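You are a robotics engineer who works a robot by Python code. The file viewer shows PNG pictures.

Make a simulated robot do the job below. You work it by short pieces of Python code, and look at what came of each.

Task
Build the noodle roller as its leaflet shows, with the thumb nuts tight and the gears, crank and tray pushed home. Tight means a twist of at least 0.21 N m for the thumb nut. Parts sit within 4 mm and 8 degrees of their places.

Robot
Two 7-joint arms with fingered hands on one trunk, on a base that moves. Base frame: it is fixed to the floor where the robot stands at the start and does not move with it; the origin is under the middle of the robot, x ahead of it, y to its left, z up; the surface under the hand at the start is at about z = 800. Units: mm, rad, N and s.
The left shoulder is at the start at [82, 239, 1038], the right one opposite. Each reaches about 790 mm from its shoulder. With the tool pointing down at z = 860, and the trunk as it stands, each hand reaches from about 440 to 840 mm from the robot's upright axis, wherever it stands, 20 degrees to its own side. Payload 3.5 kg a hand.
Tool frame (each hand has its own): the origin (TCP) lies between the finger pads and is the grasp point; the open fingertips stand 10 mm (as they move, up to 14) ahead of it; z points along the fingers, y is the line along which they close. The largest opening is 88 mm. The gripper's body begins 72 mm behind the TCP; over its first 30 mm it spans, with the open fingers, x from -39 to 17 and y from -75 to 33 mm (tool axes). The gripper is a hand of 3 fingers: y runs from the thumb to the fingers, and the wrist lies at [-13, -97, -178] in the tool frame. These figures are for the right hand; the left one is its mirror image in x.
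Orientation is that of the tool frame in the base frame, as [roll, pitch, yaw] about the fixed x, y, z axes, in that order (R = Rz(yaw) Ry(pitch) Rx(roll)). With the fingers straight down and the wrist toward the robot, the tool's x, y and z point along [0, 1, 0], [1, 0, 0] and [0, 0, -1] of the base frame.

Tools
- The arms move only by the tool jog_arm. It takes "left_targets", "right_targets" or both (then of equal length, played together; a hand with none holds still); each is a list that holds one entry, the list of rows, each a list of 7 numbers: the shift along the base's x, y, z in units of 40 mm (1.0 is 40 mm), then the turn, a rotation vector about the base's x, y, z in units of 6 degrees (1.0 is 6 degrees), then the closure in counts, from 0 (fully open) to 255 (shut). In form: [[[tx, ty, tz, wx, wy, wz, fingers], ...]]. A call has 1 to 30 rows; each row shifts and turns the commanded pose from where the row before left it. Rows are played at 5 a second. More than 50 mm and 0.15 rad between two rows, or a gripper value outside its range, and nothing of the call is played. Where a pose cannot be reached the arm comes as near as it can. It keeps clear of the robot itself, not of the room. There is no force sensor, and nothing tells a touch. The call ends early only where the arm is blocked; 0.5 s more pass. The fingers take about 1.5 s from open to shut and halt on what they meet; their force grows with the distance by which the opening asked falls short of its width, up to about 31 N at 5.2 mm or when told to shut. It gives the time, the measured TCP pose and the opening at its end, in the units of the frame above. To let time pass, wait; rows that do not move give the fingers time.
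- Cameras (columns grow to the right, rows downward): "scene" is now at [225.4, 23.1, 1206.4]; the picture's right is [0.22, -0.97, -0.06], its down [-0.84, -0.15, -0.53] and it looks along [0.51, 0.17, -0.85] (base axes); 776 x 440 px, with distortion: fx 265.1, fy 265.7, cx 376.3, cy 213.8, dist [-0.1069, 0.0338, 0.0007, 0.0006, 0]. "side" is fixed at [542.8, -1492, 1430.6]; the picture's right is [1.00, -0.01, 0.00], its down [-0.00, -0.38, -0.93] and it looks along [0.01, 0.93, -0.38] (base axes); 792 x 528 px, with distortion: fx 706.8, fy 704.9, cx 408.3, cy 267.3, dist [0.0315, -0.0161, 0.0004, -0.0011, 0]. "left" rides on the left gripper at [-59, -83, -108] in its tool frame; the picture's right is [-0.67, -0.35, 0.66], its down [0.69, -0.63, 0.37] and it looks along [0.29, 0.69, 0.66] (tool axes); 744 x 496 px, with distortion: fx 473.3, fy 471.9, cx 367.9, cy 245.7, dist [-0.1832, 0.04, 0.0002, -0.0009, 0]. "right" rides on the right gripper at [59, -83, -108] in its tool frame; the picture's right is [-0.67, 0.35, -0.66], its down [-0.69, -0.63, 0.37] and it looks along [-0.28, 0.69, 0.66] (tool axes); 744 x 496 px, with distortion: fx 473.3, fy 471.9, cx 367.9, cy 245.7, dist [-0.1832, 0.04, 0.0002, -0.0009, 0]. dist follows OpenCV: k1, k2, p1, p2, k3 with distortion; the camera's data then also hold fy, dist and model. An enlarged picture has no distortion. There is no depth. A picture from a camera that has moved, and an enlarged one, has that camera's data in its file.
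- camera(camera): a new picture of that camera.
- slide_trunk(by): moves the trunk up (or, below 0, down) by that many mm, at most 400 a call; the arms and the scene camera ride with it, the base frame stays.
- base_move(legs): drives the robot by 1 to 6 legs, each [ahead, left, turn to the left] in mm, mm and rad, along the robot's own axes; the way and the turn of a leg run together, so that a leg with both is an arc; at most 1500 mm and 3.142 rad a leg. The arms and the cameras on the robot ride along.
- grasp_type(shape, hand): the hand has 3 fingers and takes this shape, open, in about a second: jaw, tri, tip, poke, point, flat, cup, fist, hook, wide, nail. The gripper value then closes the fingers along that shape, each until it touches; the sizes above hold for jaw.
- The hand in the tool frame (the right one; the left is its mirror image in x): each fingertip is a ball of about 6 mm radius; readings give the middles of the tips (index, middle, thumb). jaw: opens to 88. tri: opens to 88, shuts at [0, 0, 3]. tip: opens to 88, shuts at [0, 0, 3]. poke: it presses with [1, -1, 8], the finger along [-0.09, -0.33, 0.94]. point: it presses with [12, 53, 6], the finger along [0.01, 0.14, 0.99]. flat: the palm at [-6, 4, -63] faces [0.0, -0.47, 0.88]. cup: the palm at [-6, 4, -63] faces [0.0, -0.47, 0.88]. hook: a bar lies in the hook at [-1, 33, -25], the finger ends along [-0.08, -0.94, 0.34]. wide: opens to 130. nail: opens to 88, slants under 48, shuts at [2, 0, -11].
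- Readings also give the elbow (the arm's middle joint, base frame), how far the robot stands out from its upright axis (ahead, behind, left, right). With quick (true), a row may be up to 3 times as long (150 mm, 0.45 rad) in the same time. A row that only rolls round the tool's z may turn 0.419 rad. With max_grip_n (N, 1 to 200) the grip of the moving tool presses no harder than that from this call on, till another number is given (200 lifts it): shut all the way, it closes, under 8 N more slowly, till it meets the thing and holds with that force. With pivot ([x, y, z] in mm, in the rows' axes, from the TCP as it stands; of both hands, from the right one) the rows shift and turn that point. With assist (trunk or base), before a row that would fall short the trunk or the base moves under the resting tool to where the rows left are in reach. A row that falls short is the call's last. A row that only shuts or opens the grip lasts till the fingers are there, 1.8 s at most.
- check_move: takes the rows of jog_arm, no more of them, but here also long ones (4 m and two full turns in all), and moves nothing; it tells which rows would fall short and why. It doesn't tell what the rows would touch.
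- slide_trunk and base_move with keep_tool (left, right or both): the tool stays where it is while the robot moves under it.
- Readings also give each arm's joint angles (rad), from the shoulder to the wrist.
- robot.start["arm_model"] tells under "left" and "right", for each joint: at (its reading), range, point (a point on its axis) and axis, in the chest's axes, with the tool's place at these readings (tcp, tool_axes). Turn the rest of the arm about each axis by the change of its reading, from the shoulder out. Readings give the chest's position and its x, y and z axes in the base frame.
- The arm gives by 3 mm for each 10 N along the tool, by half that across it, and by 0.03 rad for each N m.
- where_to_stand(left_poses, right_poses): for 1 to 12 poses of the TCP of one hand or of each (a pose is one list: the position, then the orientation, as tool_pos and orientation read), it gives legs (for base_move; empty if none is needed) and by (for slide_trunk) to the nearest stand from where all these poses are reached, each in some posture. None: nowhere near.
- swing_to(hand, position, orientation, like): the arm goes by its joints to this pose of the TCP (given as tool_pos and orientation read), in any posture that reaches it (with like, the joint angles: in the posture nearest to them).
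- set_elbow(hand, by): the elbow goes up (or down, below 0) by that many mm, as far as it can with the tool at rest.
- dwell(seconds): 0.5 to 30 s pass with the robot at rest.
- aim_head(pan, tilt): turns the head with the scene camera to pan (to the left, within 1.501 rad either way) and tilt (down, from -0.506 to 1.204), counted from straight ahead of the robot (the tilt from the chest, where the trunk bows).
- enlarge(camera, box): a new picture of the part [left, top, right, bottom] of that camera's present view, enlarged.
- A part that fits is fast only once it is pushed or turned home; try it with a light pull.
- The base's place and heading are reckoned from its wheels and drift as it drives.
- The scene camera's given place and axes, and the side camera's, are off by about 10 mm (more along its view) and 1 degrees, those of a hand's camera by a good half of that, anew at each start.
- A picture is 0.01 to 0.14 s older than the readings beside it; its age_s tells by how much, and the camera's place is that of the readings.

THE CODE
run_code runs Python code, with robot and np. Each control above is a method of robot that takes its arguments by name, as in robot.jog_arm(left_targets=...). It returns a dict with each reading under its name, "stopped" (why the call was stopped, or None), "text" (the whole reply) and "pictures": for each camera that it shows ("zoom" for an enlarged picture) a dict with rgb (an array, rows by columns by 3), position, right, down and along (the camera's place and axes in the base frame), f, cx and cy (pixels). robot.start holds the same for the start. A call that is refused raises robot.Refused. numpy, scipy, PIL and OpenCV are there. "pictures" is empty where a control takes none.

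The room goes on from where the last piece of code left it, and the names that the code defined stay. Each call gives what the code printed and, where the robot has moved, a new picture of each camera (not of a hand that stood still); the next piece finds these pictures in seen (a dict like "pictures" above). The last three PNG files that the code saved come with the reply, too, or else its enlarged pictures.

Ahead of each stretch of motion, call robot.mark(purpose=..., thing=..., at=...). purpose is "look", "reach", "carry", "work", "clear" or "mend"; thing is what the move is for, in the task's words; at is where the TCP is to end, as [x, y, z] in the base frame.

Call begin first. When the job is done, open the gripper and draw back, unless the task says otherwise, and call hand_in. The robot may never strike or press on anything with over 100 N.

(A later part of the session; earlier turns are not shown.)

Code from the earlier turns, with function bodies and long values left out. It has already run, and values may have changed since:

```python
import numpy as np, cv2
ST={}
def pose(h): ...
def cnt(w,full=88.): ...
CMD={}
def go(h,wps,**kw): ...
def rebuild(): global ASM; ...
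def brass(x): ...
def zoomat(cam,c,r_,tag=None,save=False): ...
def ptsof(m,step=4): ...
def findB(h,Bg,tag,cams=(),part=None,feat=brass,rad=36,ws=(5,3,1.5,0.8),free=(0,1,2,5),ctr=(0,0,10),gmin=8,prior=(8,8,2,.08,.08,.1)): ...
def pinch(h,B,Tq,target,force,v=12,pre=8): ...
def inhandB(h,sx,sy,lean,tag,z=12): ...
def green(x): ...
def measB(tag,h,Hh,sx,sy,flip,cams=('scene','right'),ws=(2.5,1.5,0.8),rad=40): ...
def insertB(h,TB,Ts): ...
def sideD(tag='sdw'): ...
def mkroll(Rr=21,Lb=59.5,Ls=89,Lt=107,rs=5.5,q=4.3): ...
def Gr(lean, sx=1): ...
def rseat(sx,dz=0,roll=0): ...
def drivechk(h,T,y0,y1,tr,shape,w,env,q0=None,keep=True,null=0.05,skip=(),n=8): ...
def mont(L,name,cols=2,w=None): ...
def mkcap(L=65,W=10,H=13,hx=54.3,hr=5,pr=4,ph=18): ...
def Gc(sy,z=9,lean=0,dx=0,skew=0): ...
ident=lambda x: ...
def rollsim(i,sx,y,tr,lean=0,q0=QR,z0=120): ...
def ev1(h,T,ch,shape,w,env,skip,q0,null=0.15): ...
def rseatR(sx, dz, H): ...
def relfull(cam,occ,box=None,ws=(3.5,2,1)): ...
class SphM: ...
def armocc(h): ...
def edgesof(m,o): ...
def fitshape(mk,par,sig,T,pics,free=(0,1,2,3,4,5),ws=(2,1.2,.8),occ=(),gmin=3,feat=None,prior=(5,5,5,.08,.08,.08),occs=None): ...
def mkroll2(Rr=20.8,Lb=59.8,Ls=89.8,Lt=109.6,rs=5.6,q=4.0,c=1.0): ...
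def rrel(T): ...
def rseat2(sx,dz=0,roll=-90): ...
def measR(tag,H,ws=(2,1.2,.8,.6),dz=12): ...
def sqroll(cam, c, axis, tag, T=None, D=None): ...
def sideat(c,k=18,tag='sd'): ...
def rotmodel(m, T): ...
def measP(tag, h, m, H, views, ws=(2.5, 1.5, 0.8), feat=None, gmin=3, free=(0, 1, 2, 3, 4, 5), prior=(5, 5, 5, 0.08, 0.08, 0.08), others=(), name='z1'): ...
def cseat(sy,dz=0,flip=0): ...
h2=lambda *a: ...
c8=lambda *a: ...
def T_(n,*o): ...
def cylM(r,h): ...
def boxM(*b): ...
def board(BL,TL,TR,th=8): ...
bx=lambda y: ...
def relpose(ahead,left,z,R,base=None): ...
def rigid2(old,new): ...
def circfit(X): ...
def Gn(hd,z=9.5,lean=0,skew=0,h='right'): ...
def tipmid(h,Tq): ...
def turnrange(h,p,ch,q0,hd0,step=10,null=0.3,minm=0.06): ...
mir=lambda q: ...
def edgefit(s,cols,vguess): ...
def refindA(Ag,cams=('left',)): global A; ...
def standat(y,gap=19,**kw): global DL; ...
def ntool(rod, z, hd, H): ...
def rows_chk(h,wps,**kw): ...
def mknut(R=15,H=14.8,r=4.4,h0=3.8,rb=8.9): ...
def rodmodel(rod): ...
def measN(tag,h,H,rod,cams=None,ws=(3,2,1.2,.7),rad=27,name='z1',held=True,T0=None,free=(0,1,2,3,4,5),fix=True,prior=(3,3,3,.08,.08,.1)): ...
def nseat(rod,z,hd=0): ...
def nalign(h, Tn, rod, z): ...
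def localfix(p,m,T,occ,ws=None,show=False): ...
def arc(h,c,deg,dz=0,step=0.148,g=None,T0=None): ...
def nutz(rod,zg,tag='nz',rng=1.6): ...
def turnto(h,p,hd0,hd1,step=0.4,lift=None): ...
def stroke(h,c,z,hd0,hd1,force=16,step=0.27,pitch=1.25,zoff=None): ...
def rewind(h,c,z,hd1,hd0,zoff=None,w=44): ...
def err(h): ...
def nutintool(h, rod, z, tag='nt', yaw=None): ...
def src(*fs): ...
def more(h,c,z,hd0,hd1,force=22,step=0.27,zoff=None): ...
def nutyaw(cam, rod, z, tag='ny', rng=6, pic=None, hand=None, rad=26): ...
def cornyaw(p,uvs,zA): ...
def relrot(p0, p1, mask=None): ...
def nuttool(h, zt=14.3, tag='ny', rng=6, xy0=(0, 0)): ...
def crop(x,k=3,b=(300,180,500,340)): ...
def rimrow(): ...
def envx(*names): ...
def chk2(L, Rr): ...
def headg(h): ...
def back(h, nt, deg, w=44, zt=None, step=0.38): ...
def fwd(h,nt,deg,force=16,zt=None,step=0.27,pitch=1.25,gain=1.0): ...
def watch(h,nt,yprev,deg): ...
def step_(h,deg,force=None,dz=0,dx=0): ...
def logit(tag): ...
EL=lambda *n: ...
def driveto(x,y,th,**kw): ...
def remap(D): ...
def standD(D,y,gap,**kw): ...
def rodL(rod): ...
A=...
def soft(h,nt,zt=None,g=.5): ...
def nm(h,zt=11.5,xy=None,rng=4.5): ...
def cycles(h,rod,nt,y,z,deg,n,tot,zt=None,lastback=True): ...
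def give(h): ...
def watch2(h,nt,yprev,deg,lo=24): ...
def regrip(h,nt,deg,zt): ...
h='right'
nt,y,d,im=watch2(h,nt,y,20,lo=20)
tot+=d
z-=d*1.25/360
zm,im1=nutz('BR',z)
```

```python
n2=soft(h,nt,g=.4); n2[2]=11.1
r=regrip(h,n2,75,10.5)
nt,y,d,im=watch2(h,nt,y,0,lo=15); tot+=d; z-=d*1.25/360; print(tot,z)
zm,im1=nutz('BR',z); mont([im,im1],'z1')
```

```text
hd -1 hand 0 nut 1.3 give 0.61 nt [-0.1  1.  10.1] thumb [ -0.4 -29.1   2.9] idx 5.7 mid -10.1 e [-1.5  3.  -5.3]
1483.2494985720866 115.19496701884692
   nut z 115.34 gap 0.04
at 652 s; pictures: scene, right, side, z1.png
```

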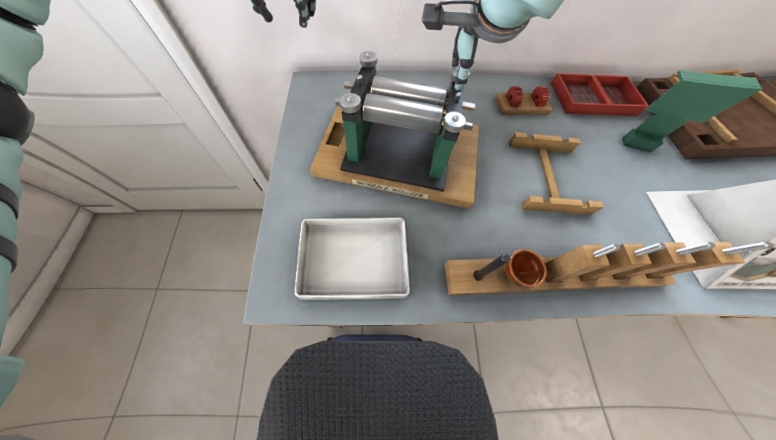

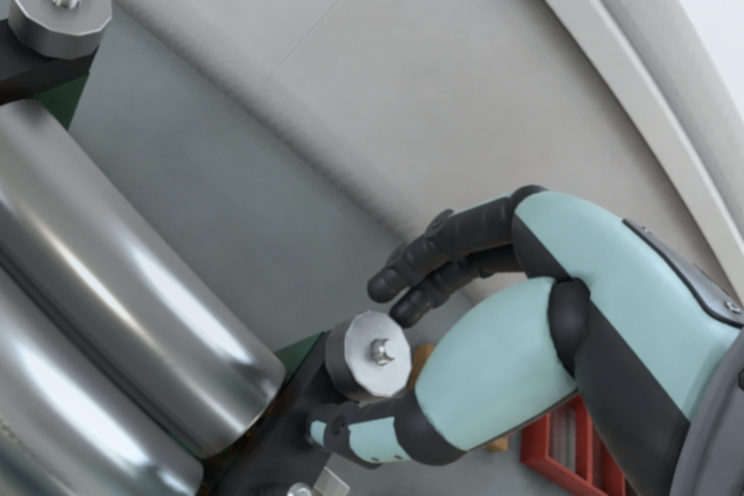

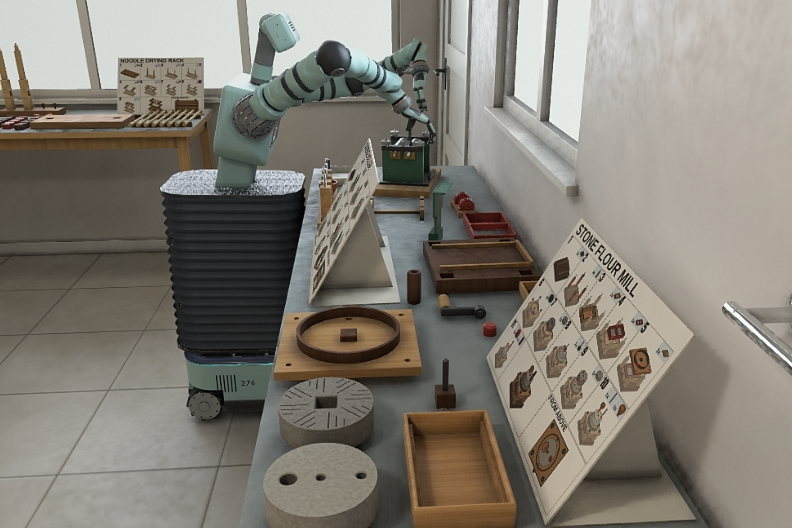

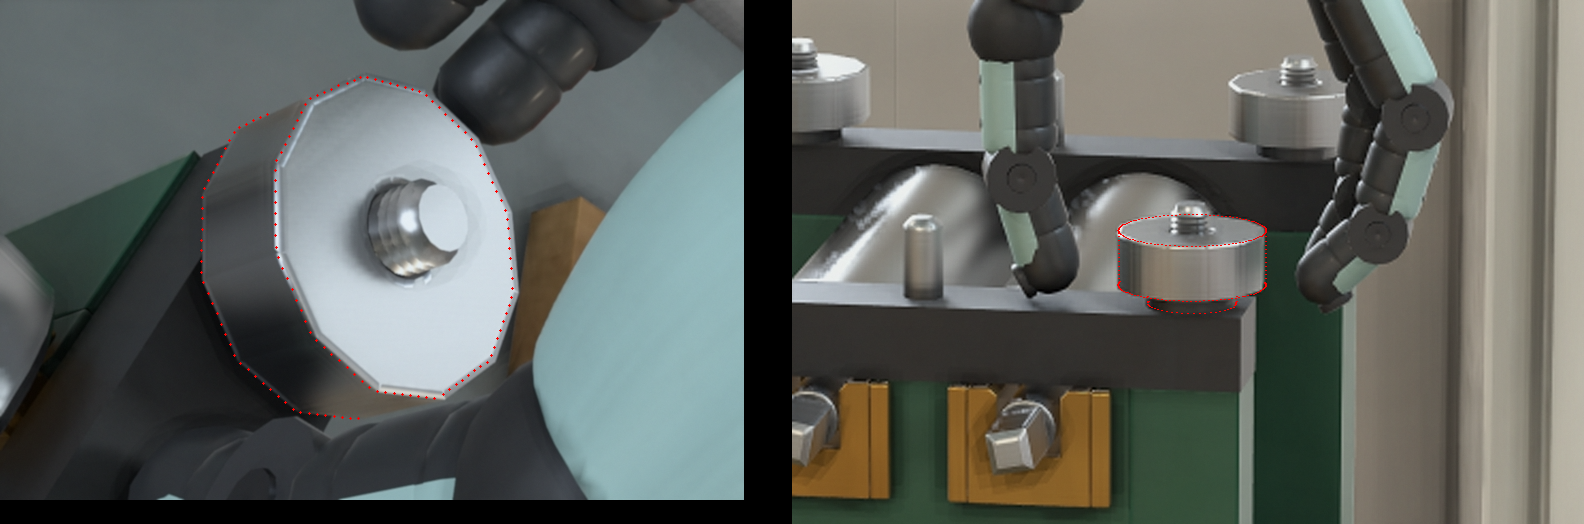

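```python
r=go(h,[dict(g=255,gnow=True)],max_grip_n=200,quiet=True)
r=step_(h,32)
nt,y,d,im=watch2(h,nt,y,32,lo=26); tot+=d; z-=d*1.25/360; print(tot,z)
zm,im1=nutz('BR',z); mont([im,im1],'z1')
```

```text
hd -33 hand 32 nut 21.1 give 0.75 nt [-1.3  0.1  7.5] thumb [ -4.6 -17.5   2.2] idx 4.8 mid -9.9 e [ 0.3  4.7 -4.6]
1504.38248055093 115.12158860919816
   nut z 115.12 gap -0.18
at 655 s; pictures: scene, right, side, z1.png
```

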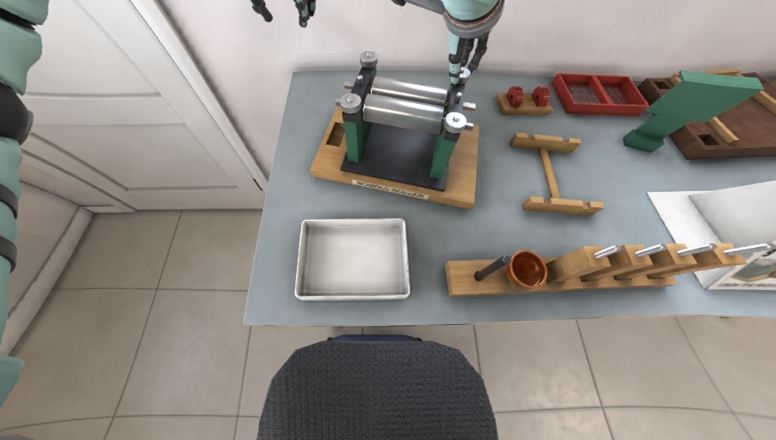

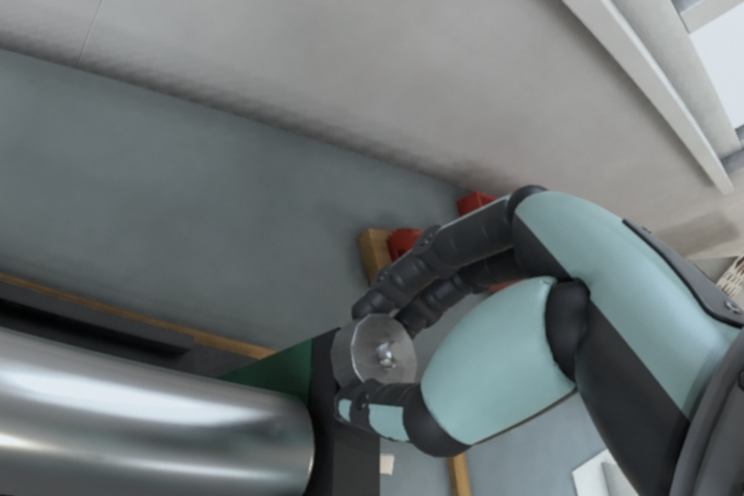

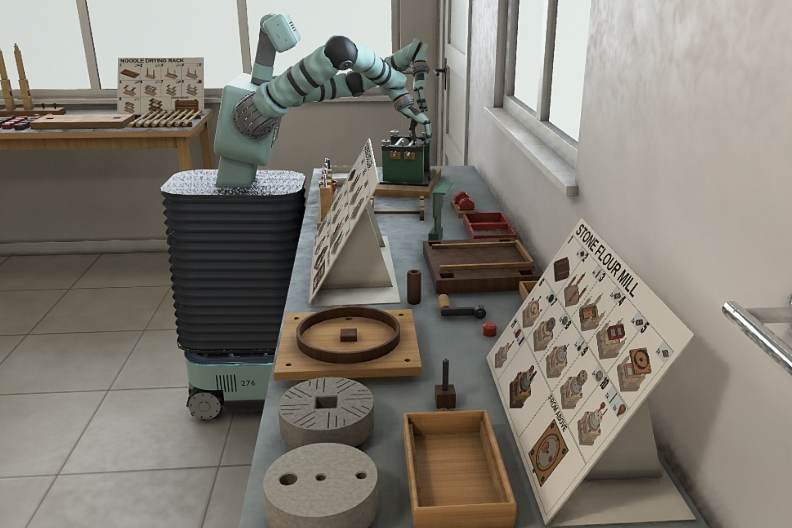

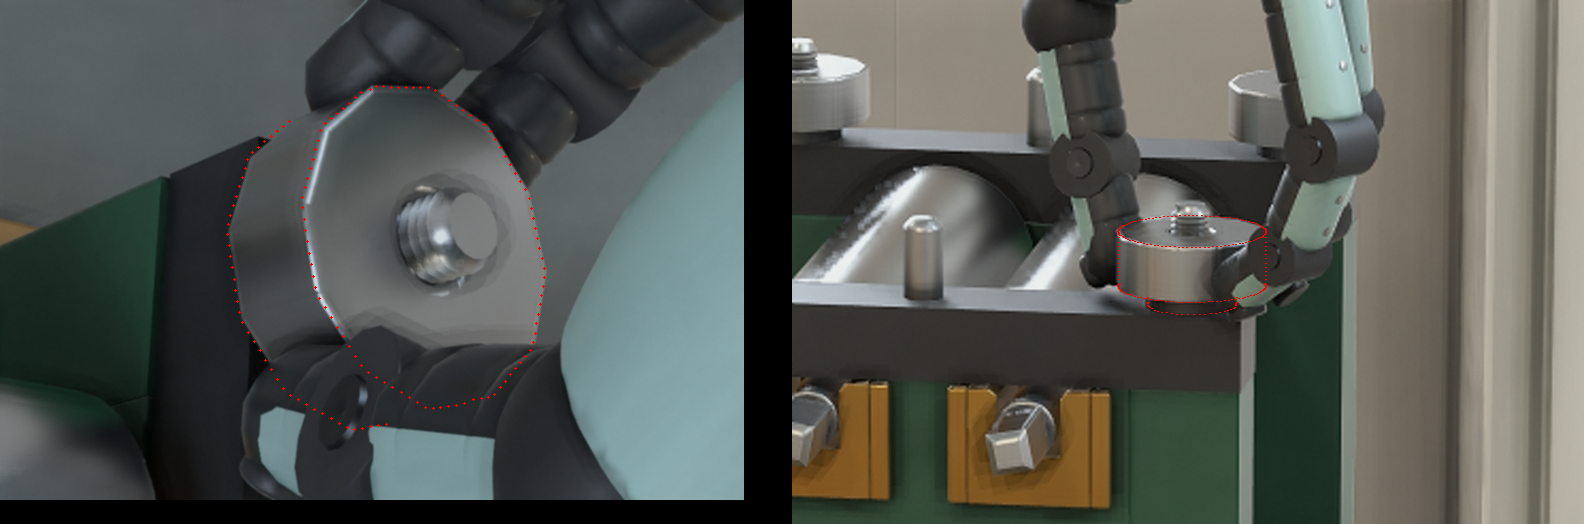

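```python
r=step_(h,12,dz=0.5)
nt,y,d,im=watch2(h,nt,y,12,lo=16); tot+=d; z-=d*1.25/360; print(tot,z)
zm,im1=nutz('BR',z); mont([im,im1],'z1')
```

```text
hd -45 hand 12 nut 12.6 give 0.89 nt [-0.8  0.5  8. ] thumb [ -3.  -16.7   2.3] idx 4.8 mid -9.9 e [ 0.6  2.8 -4.5]
1516.9749180118238 115.0778648680145
   nut z 114.93 gap -0.37
at 655 s; pictures: scene, right, side, z1.png
```

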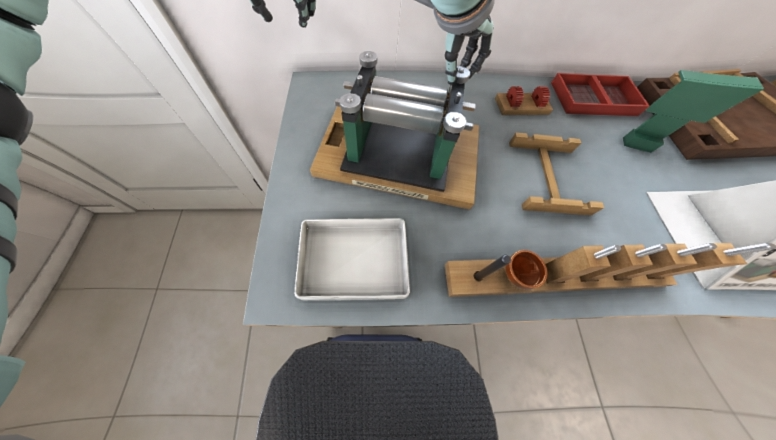

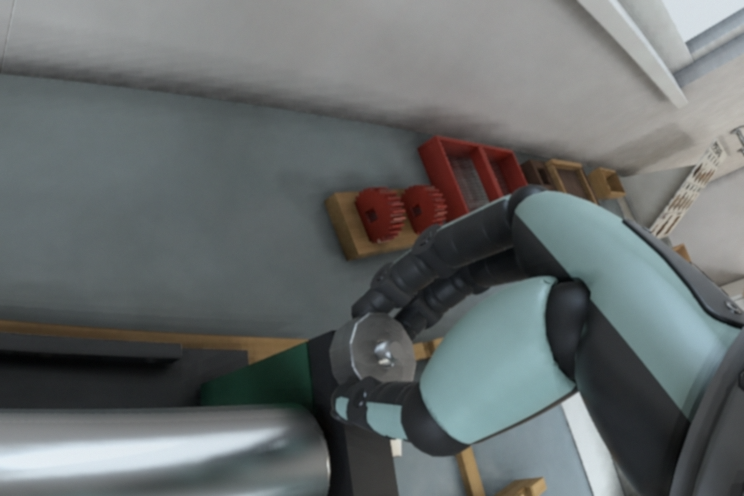

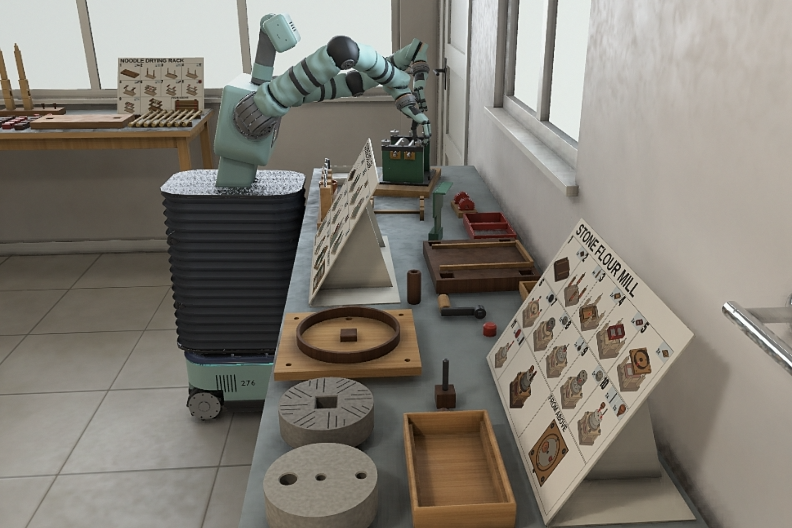

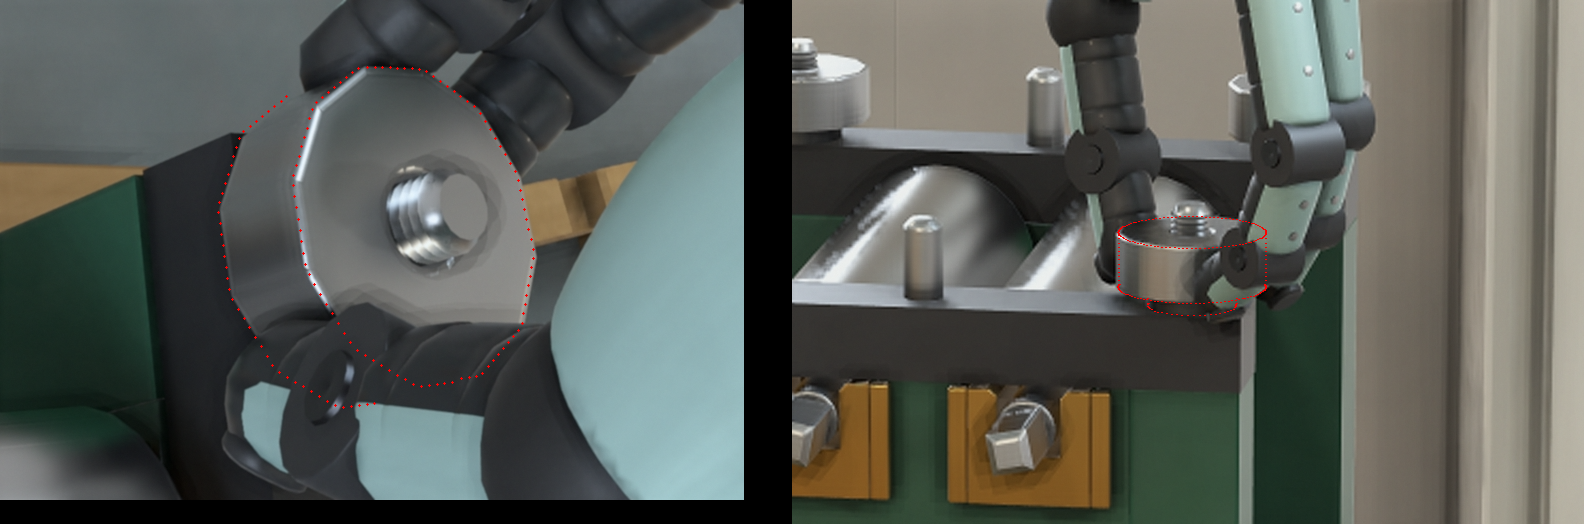

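```python
r=step_(h,16,dz=0.8)
nt,y,d,im=watch2(h,nt,y,16,lo=20); tot+=d; z-=d*1.25/360; print(tot,z)
zm,im1=nutz('BR',z); mont([im,im1],'z1')
```

```text
hd -61 hand 16 nut 17.2 give 0.73 nt [-1.2  1.7  9.6] thumb [ -1.7 -16.8   2.2] idx 5.5 mid -9.9 e [ 0.6  3.3 -6.1]
1534.1589848760477 115.01819796918039
   nut z 115.07 gap -0.23
at 656 s; pictures: scene, right, side, z1.png
```

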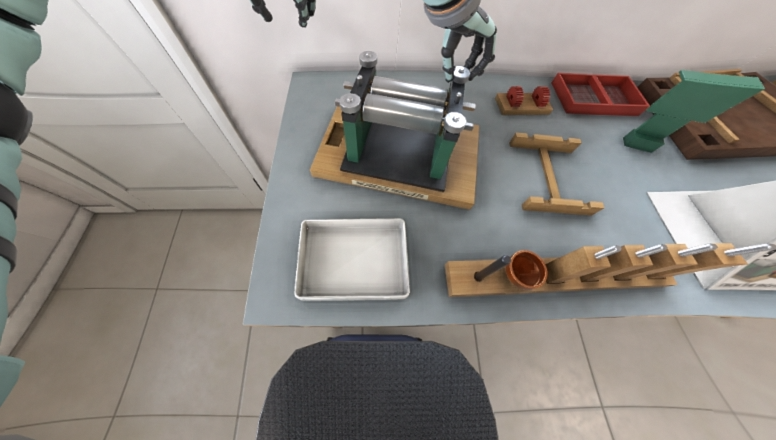

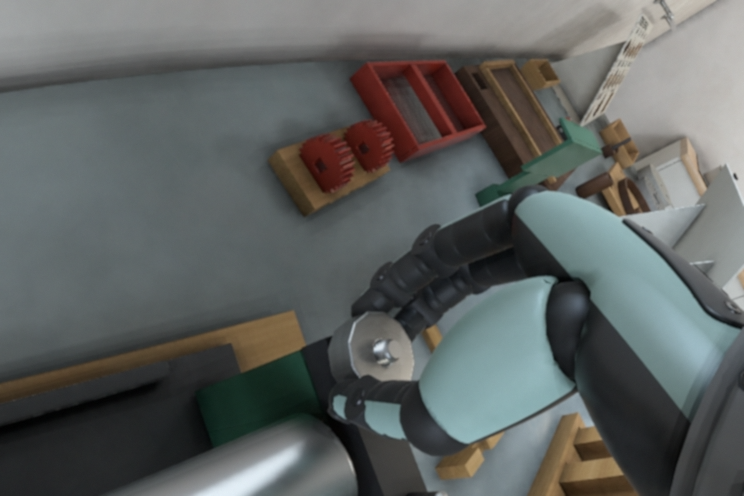

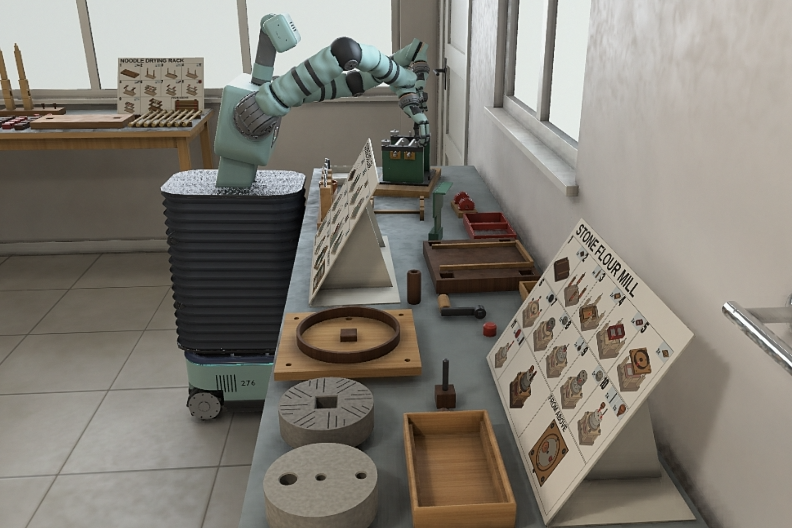

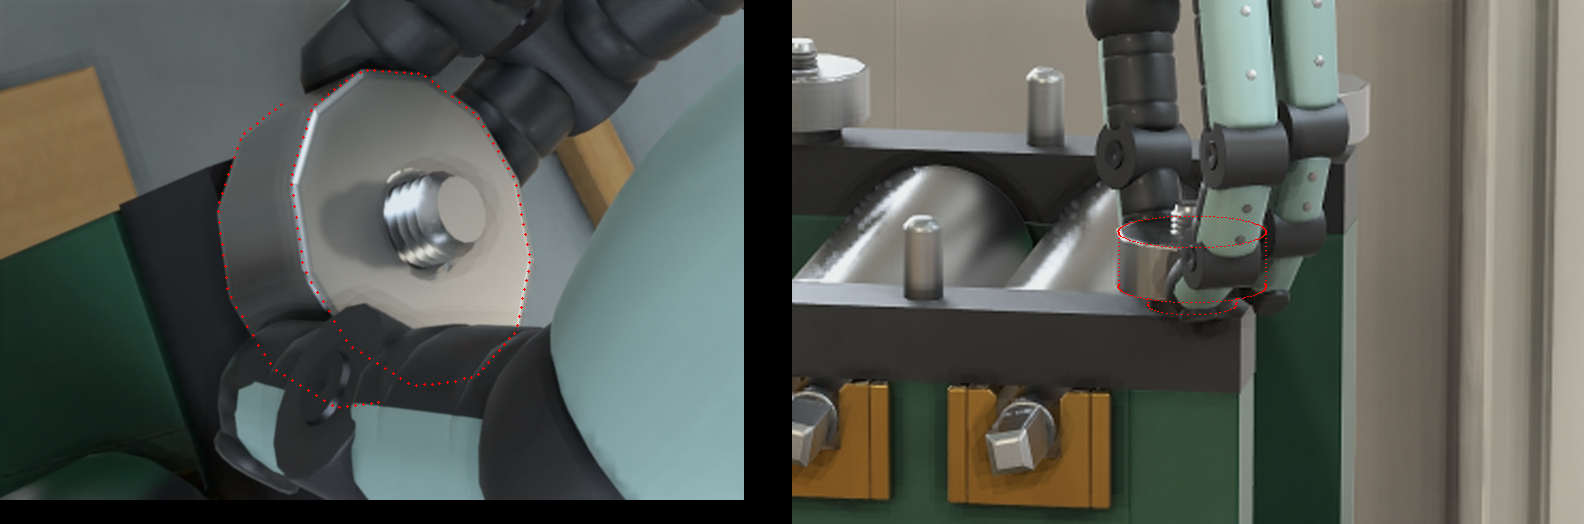

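```python
r=step_(h,16,dz=0.2)
nt,y,d,im=watch2(h,nt,y,16,lo=20); tot+=d; z-=d*1.25/360; print(tot,z)
zm,im1=nutz('BR',z); mont([im,im1],'z1')
```

```text
hd -77 hand 16 nut 2.1 give 0.00 nt [-7.5  1.2 10.9] thumb [10.7  9.9 -9. ] idx 4.2 mid -9.8 e [ 1.7 -5.6 -4.9]
1536.2743251285756 115.010853037748
   nut z 114.81 gap -0.49
at 657 s; pictures: scene, right, left, side, z1.png
```

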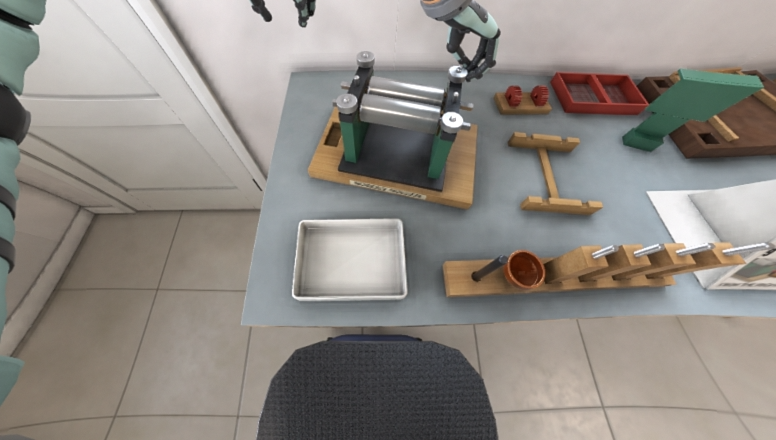

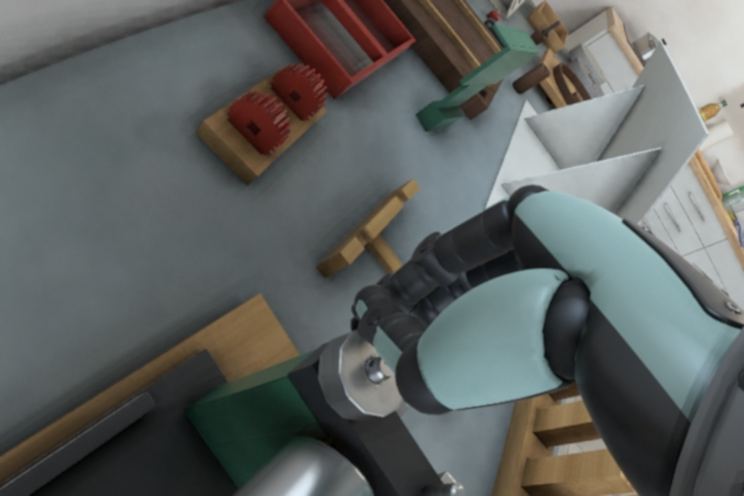

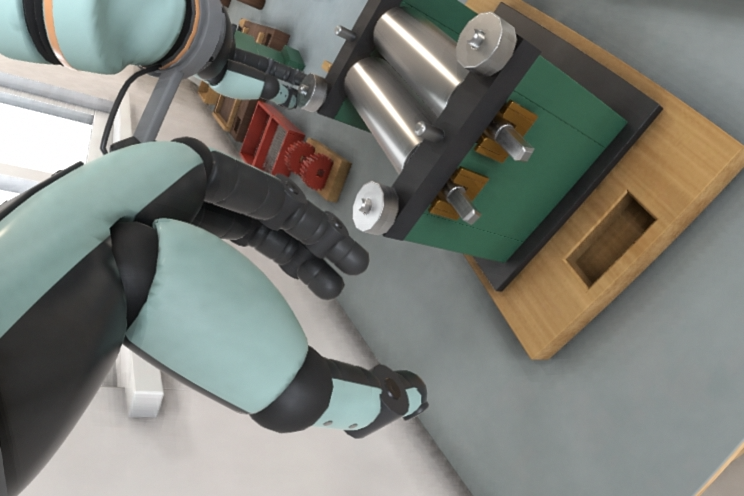

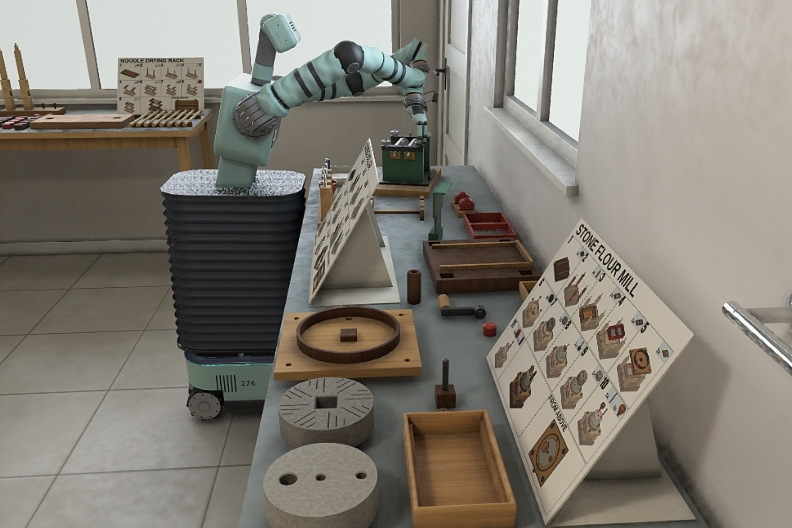

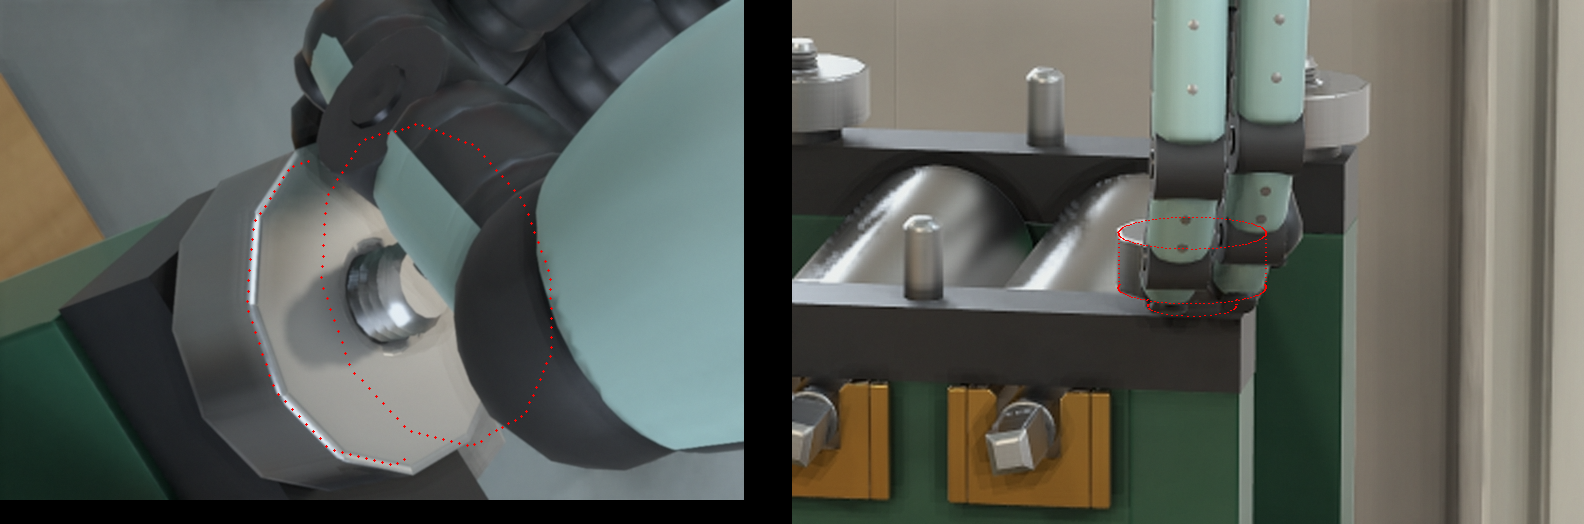

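```python
robot.mark(purpose='mend',thing='thumb nut',at=[float(v) for v in CMD[h][0]+[0,0,18]])
p,R=CMD[h]; pm=pose(h)[0]; p1=p.copy(); p1[:2]+=0.6*(pm-p)[:2]
r=go(h,[dict(p=p1+[0,0,9],v=12,g=cnt(10),gnow=True),dict(p=p1+[0,0,18],v=12,g=cnt(44),gnow=True),dict(g=cnt(44),gnow=True)],max_grip_n=16,quiet=True)
print(r['stopped'],ST['right_fingertips'],pose(h)[0]-CMD[h][0], {k:ST[k] for k in ST if 'base' in k})
A0=A; refindA(A)
```

```text
None [[5.3, 27.7, 3.5], [-10.1, 27.9, 3.3], [-0.2, -29.5, 1.3]] [-3.934  4.36  -5.114] {}
coarse (np.float32(26.986652), 0, 0, 0) (np.float32(25.089146), -4, 0, -3)
  edges: ['rf2_s n1120 in0.59', 'rf2_left n973 in0.69']
A [502.2 815.5 831.8] rpy deg [ 0.   0.  -5.5]
base in the old frame [-11. 788.   0.] 0.066 gap 16
at 658 s; pictures: scene, right, left, side, z1.png
```

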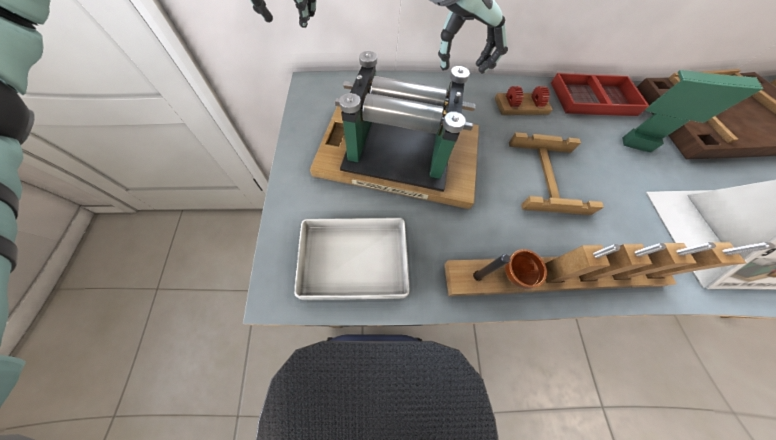

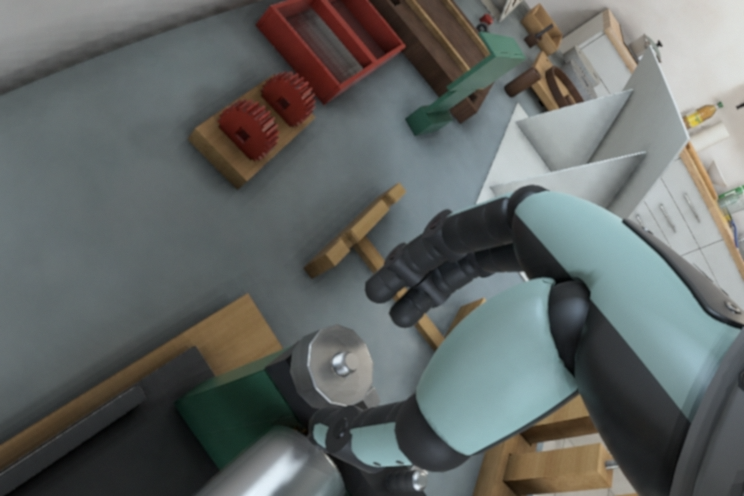

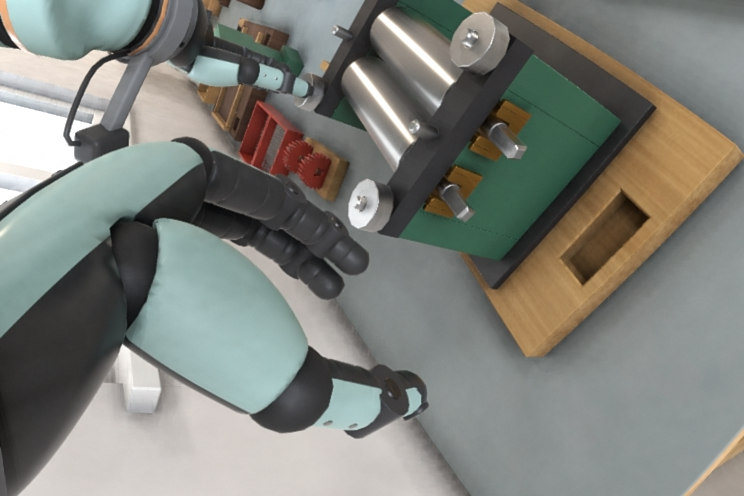

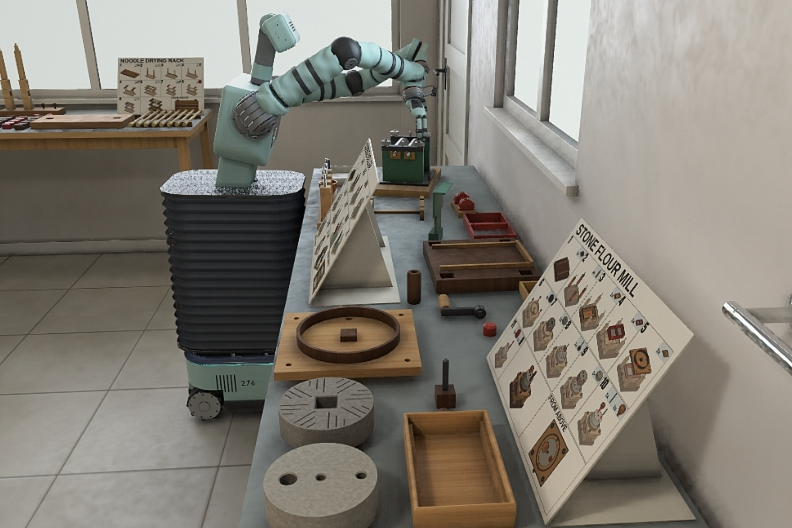

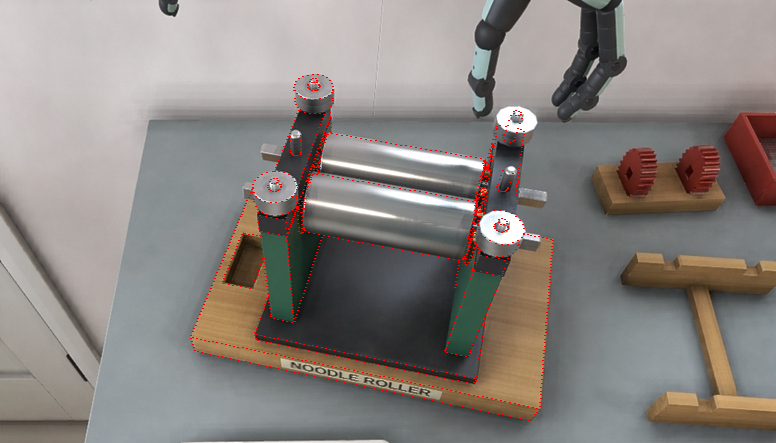

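```python
A=(np.array([A[0][0],A[0][1],832.4]),A[1]); rebuild()
Tn=nseat('BR',115.0); pm,Rm=pose(h); print('pred',(Tn[0]-pm)@Rm)
g=(Tn[0]-pm)@Rm
nt,y2,im=nm(h,zt=g[2],xy=g[:2],rng=6); print(nt,y2,y,give(h)); mont([im],'z1')
```

```text
pred [ 0.558 -1.118 29.59 ]
[ 1.868 -1.342 26.404] 28.67797962180633 27.256160335925763 0.34921414555737873
at 658 s; pictures: z1.png
```

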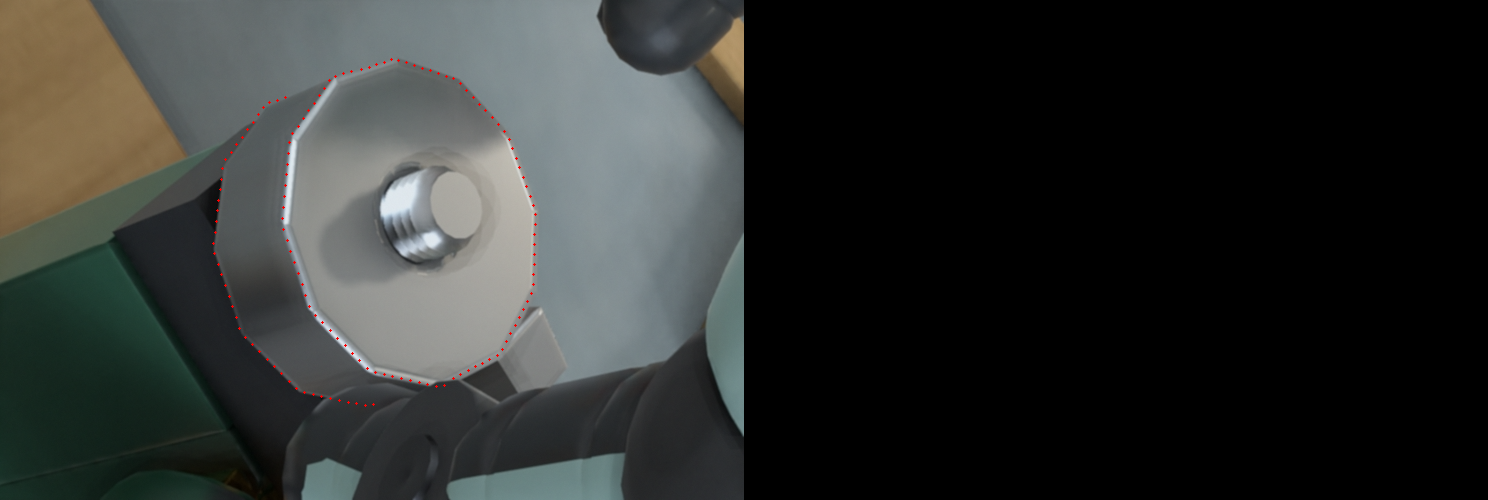

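```python
y=y2; tot-=1.4
robot.mark(purpose='work',thing='thumb nut',at=[float(v) for v in CMD[h][0]-[0,0,16]])
n2=soft(h,nt,g=.7); n2[2]=27.0
r=regrip(h,n2,72,10.8)
nt,y,d,im=watch2(h,nt*[0,0,1],y,0,lo=15); tot+=d
zm,im1=nutz('BR',z); mont([im,im1],'z1')
```

```text
hd -5 hand 0 nut 0.7 give 0.77 nt [ 1.5 -1.7 11.8] thumb [ -0.2 -29.5   1.3] idx 5.3 mid -10.1 e [-1.1  2.6 -5. ]
   nut z 115.31 gap 0.01
at 660 s; pictures: scene, right, side, z1.png
```

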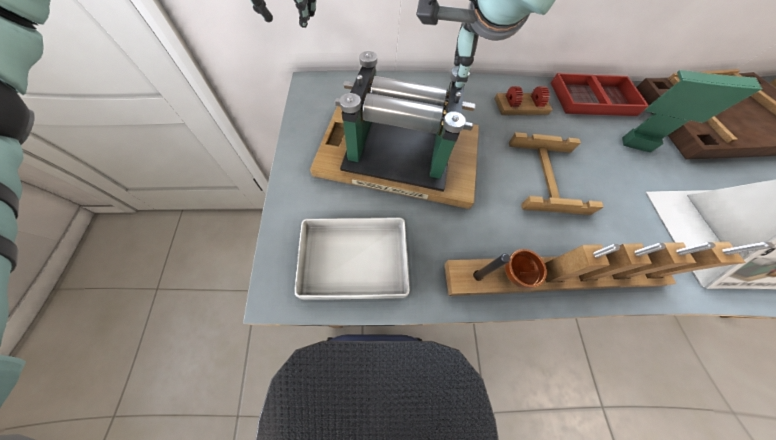

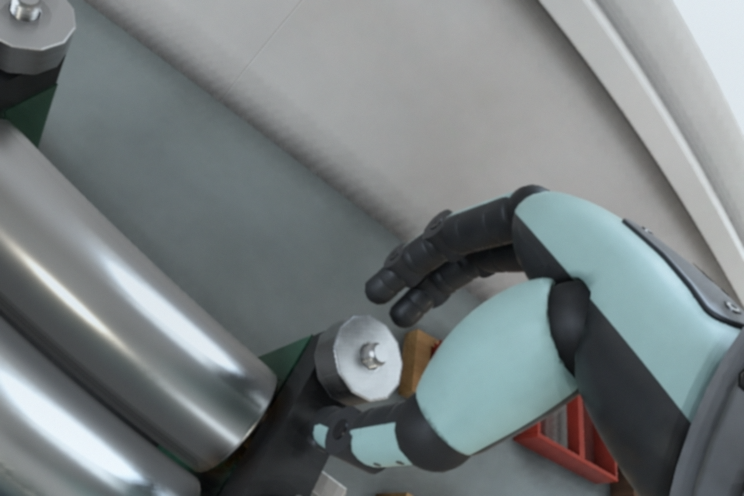

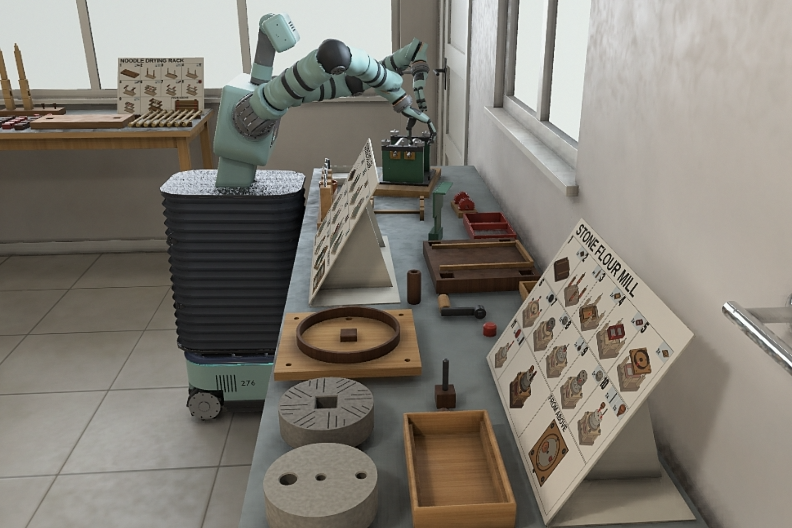

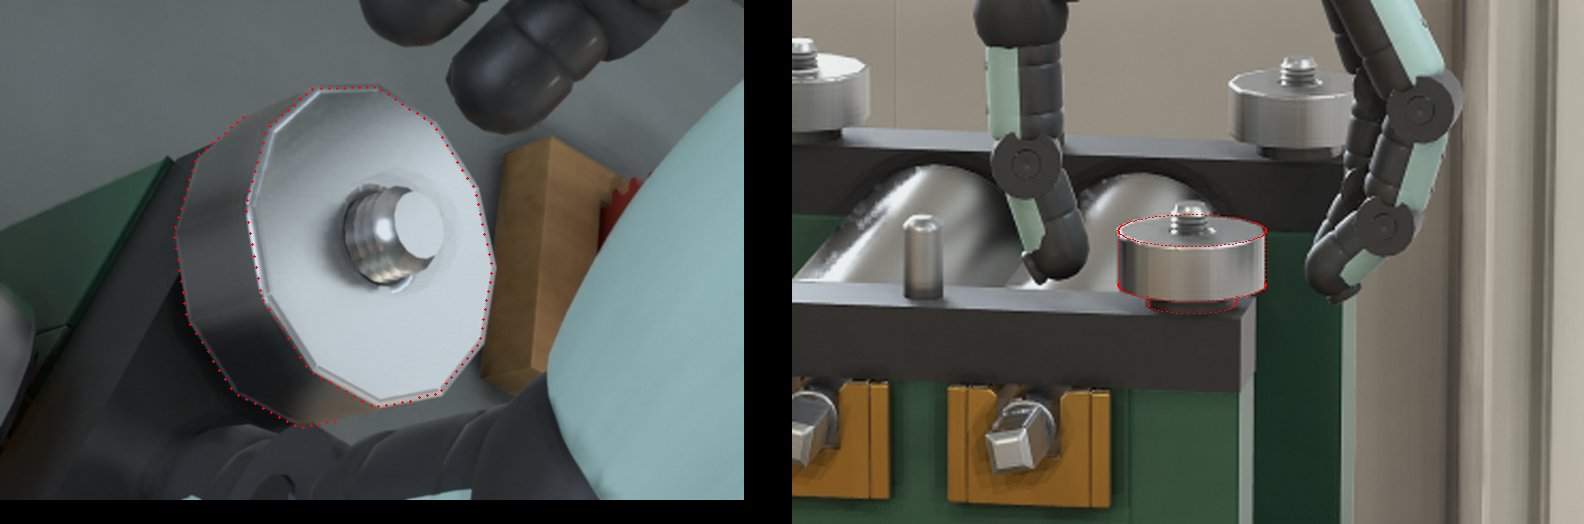

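```python
p,R=CMD[h]
r=go(h,[dict(p=p+R@np.array([1.3,-1.4,1.4]),v=20),dict(g=255,gnow=True)],max_grip_n=200,quiet=True)
nt,y,d,im=watch2(h,nt*[0,0,1],y,0,lo=15); tot+=d
r=step_(h,18)
nt,y,d,im=watch2(h,nt,y,18,lo=22); tot+=d; print(tot)
zm,im1=nutz('BR',z); mont([im,im1],'z1')
```

```text
hd -5 hand 0 nut -0.6 give 0.71 nt [ 1.7 -0.2  9. ] thumb [ -1.4 -18.    1.3] idx 4.9 mid -10.3 e [-2.3  2.3 -6.3]
  hd -23 hand 18 nut 1.2 give 0.61 nt [ 2.2 -1.   8.2] thumb [ -6.7 -16.7   1. ] idx 8.7 mid -10.3 e [-2.2  2.1 -6.3]
1536.1260484885465
   nut z 115.11 gap -0.19
at 663 s; pictures: scene, right, side, z1.png
```

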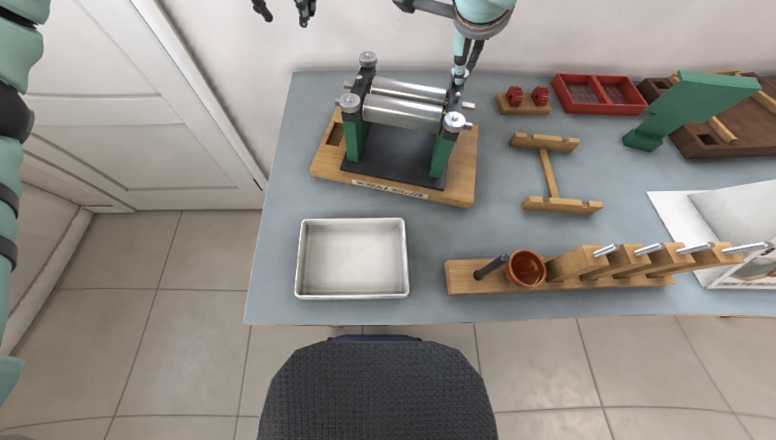

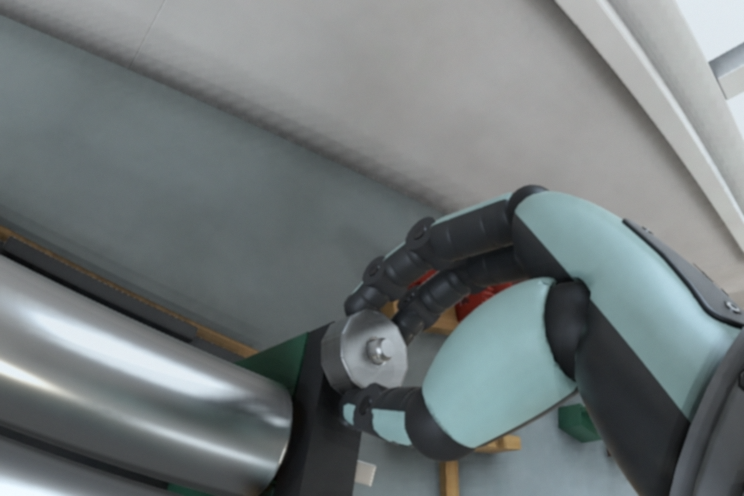

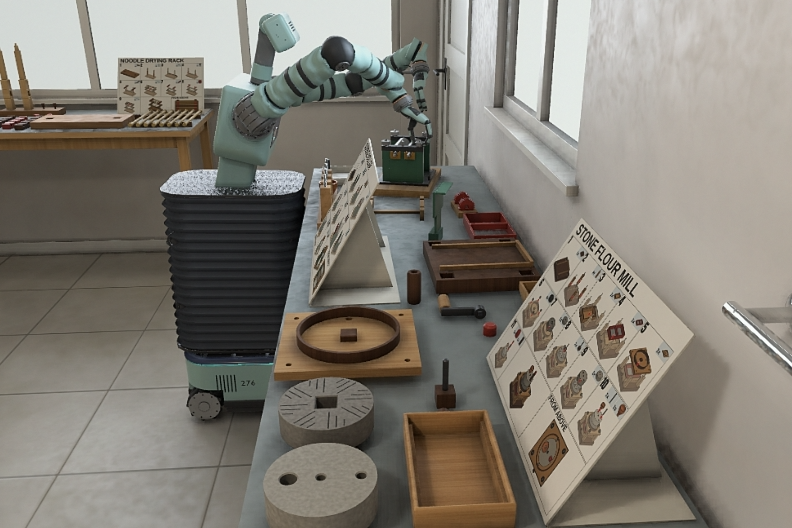

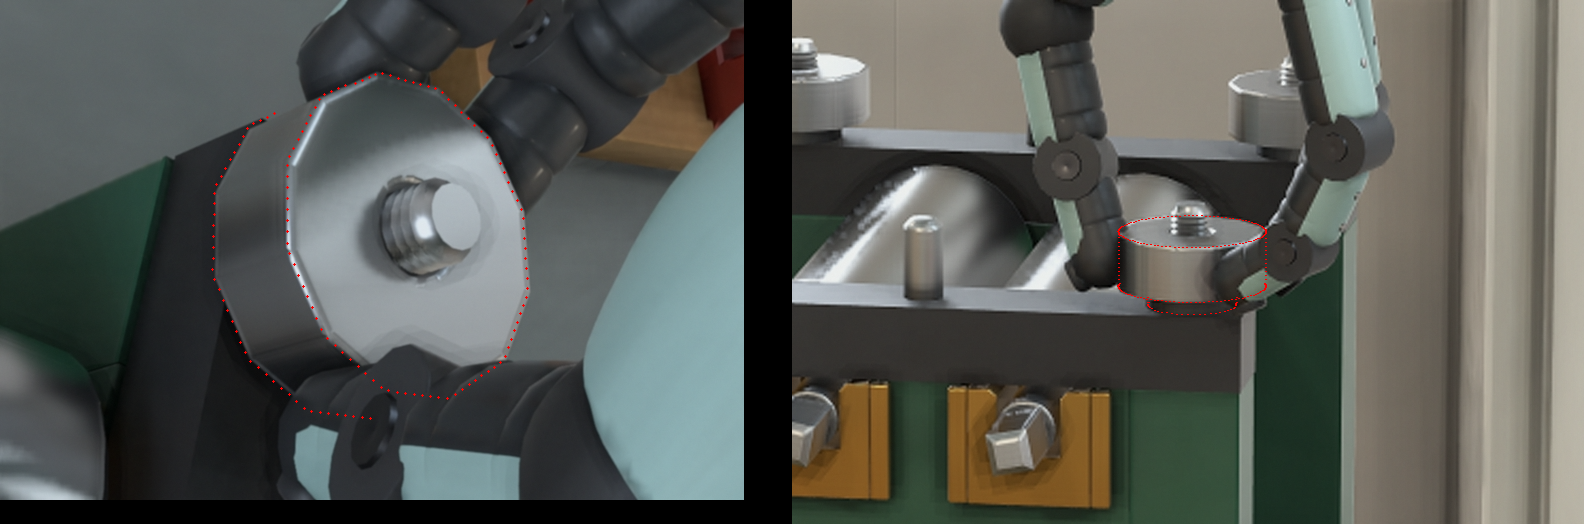

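```python
r=step_(h,8,dx=1.5,dz=0.3)
nt,y,d,im=watch2(h,nt,y,8,lo=12); tot+=d; print(tot)
zm,im1=nutz('BR',z); mont([im,im1],'z1')
```

```text
hd -31 hand 8 nut 0.5 give 0.76 nt [-0.3 -1.   8.9] thumb [11.2 -9.8  0.1] idx 4.7 mid -9.5 e [-0.   4.3 -4.5]
1536.6003487449377
   nut z 115.11 gap -0.19
at 664 s; pictures: scene, right, side, z1.png
```

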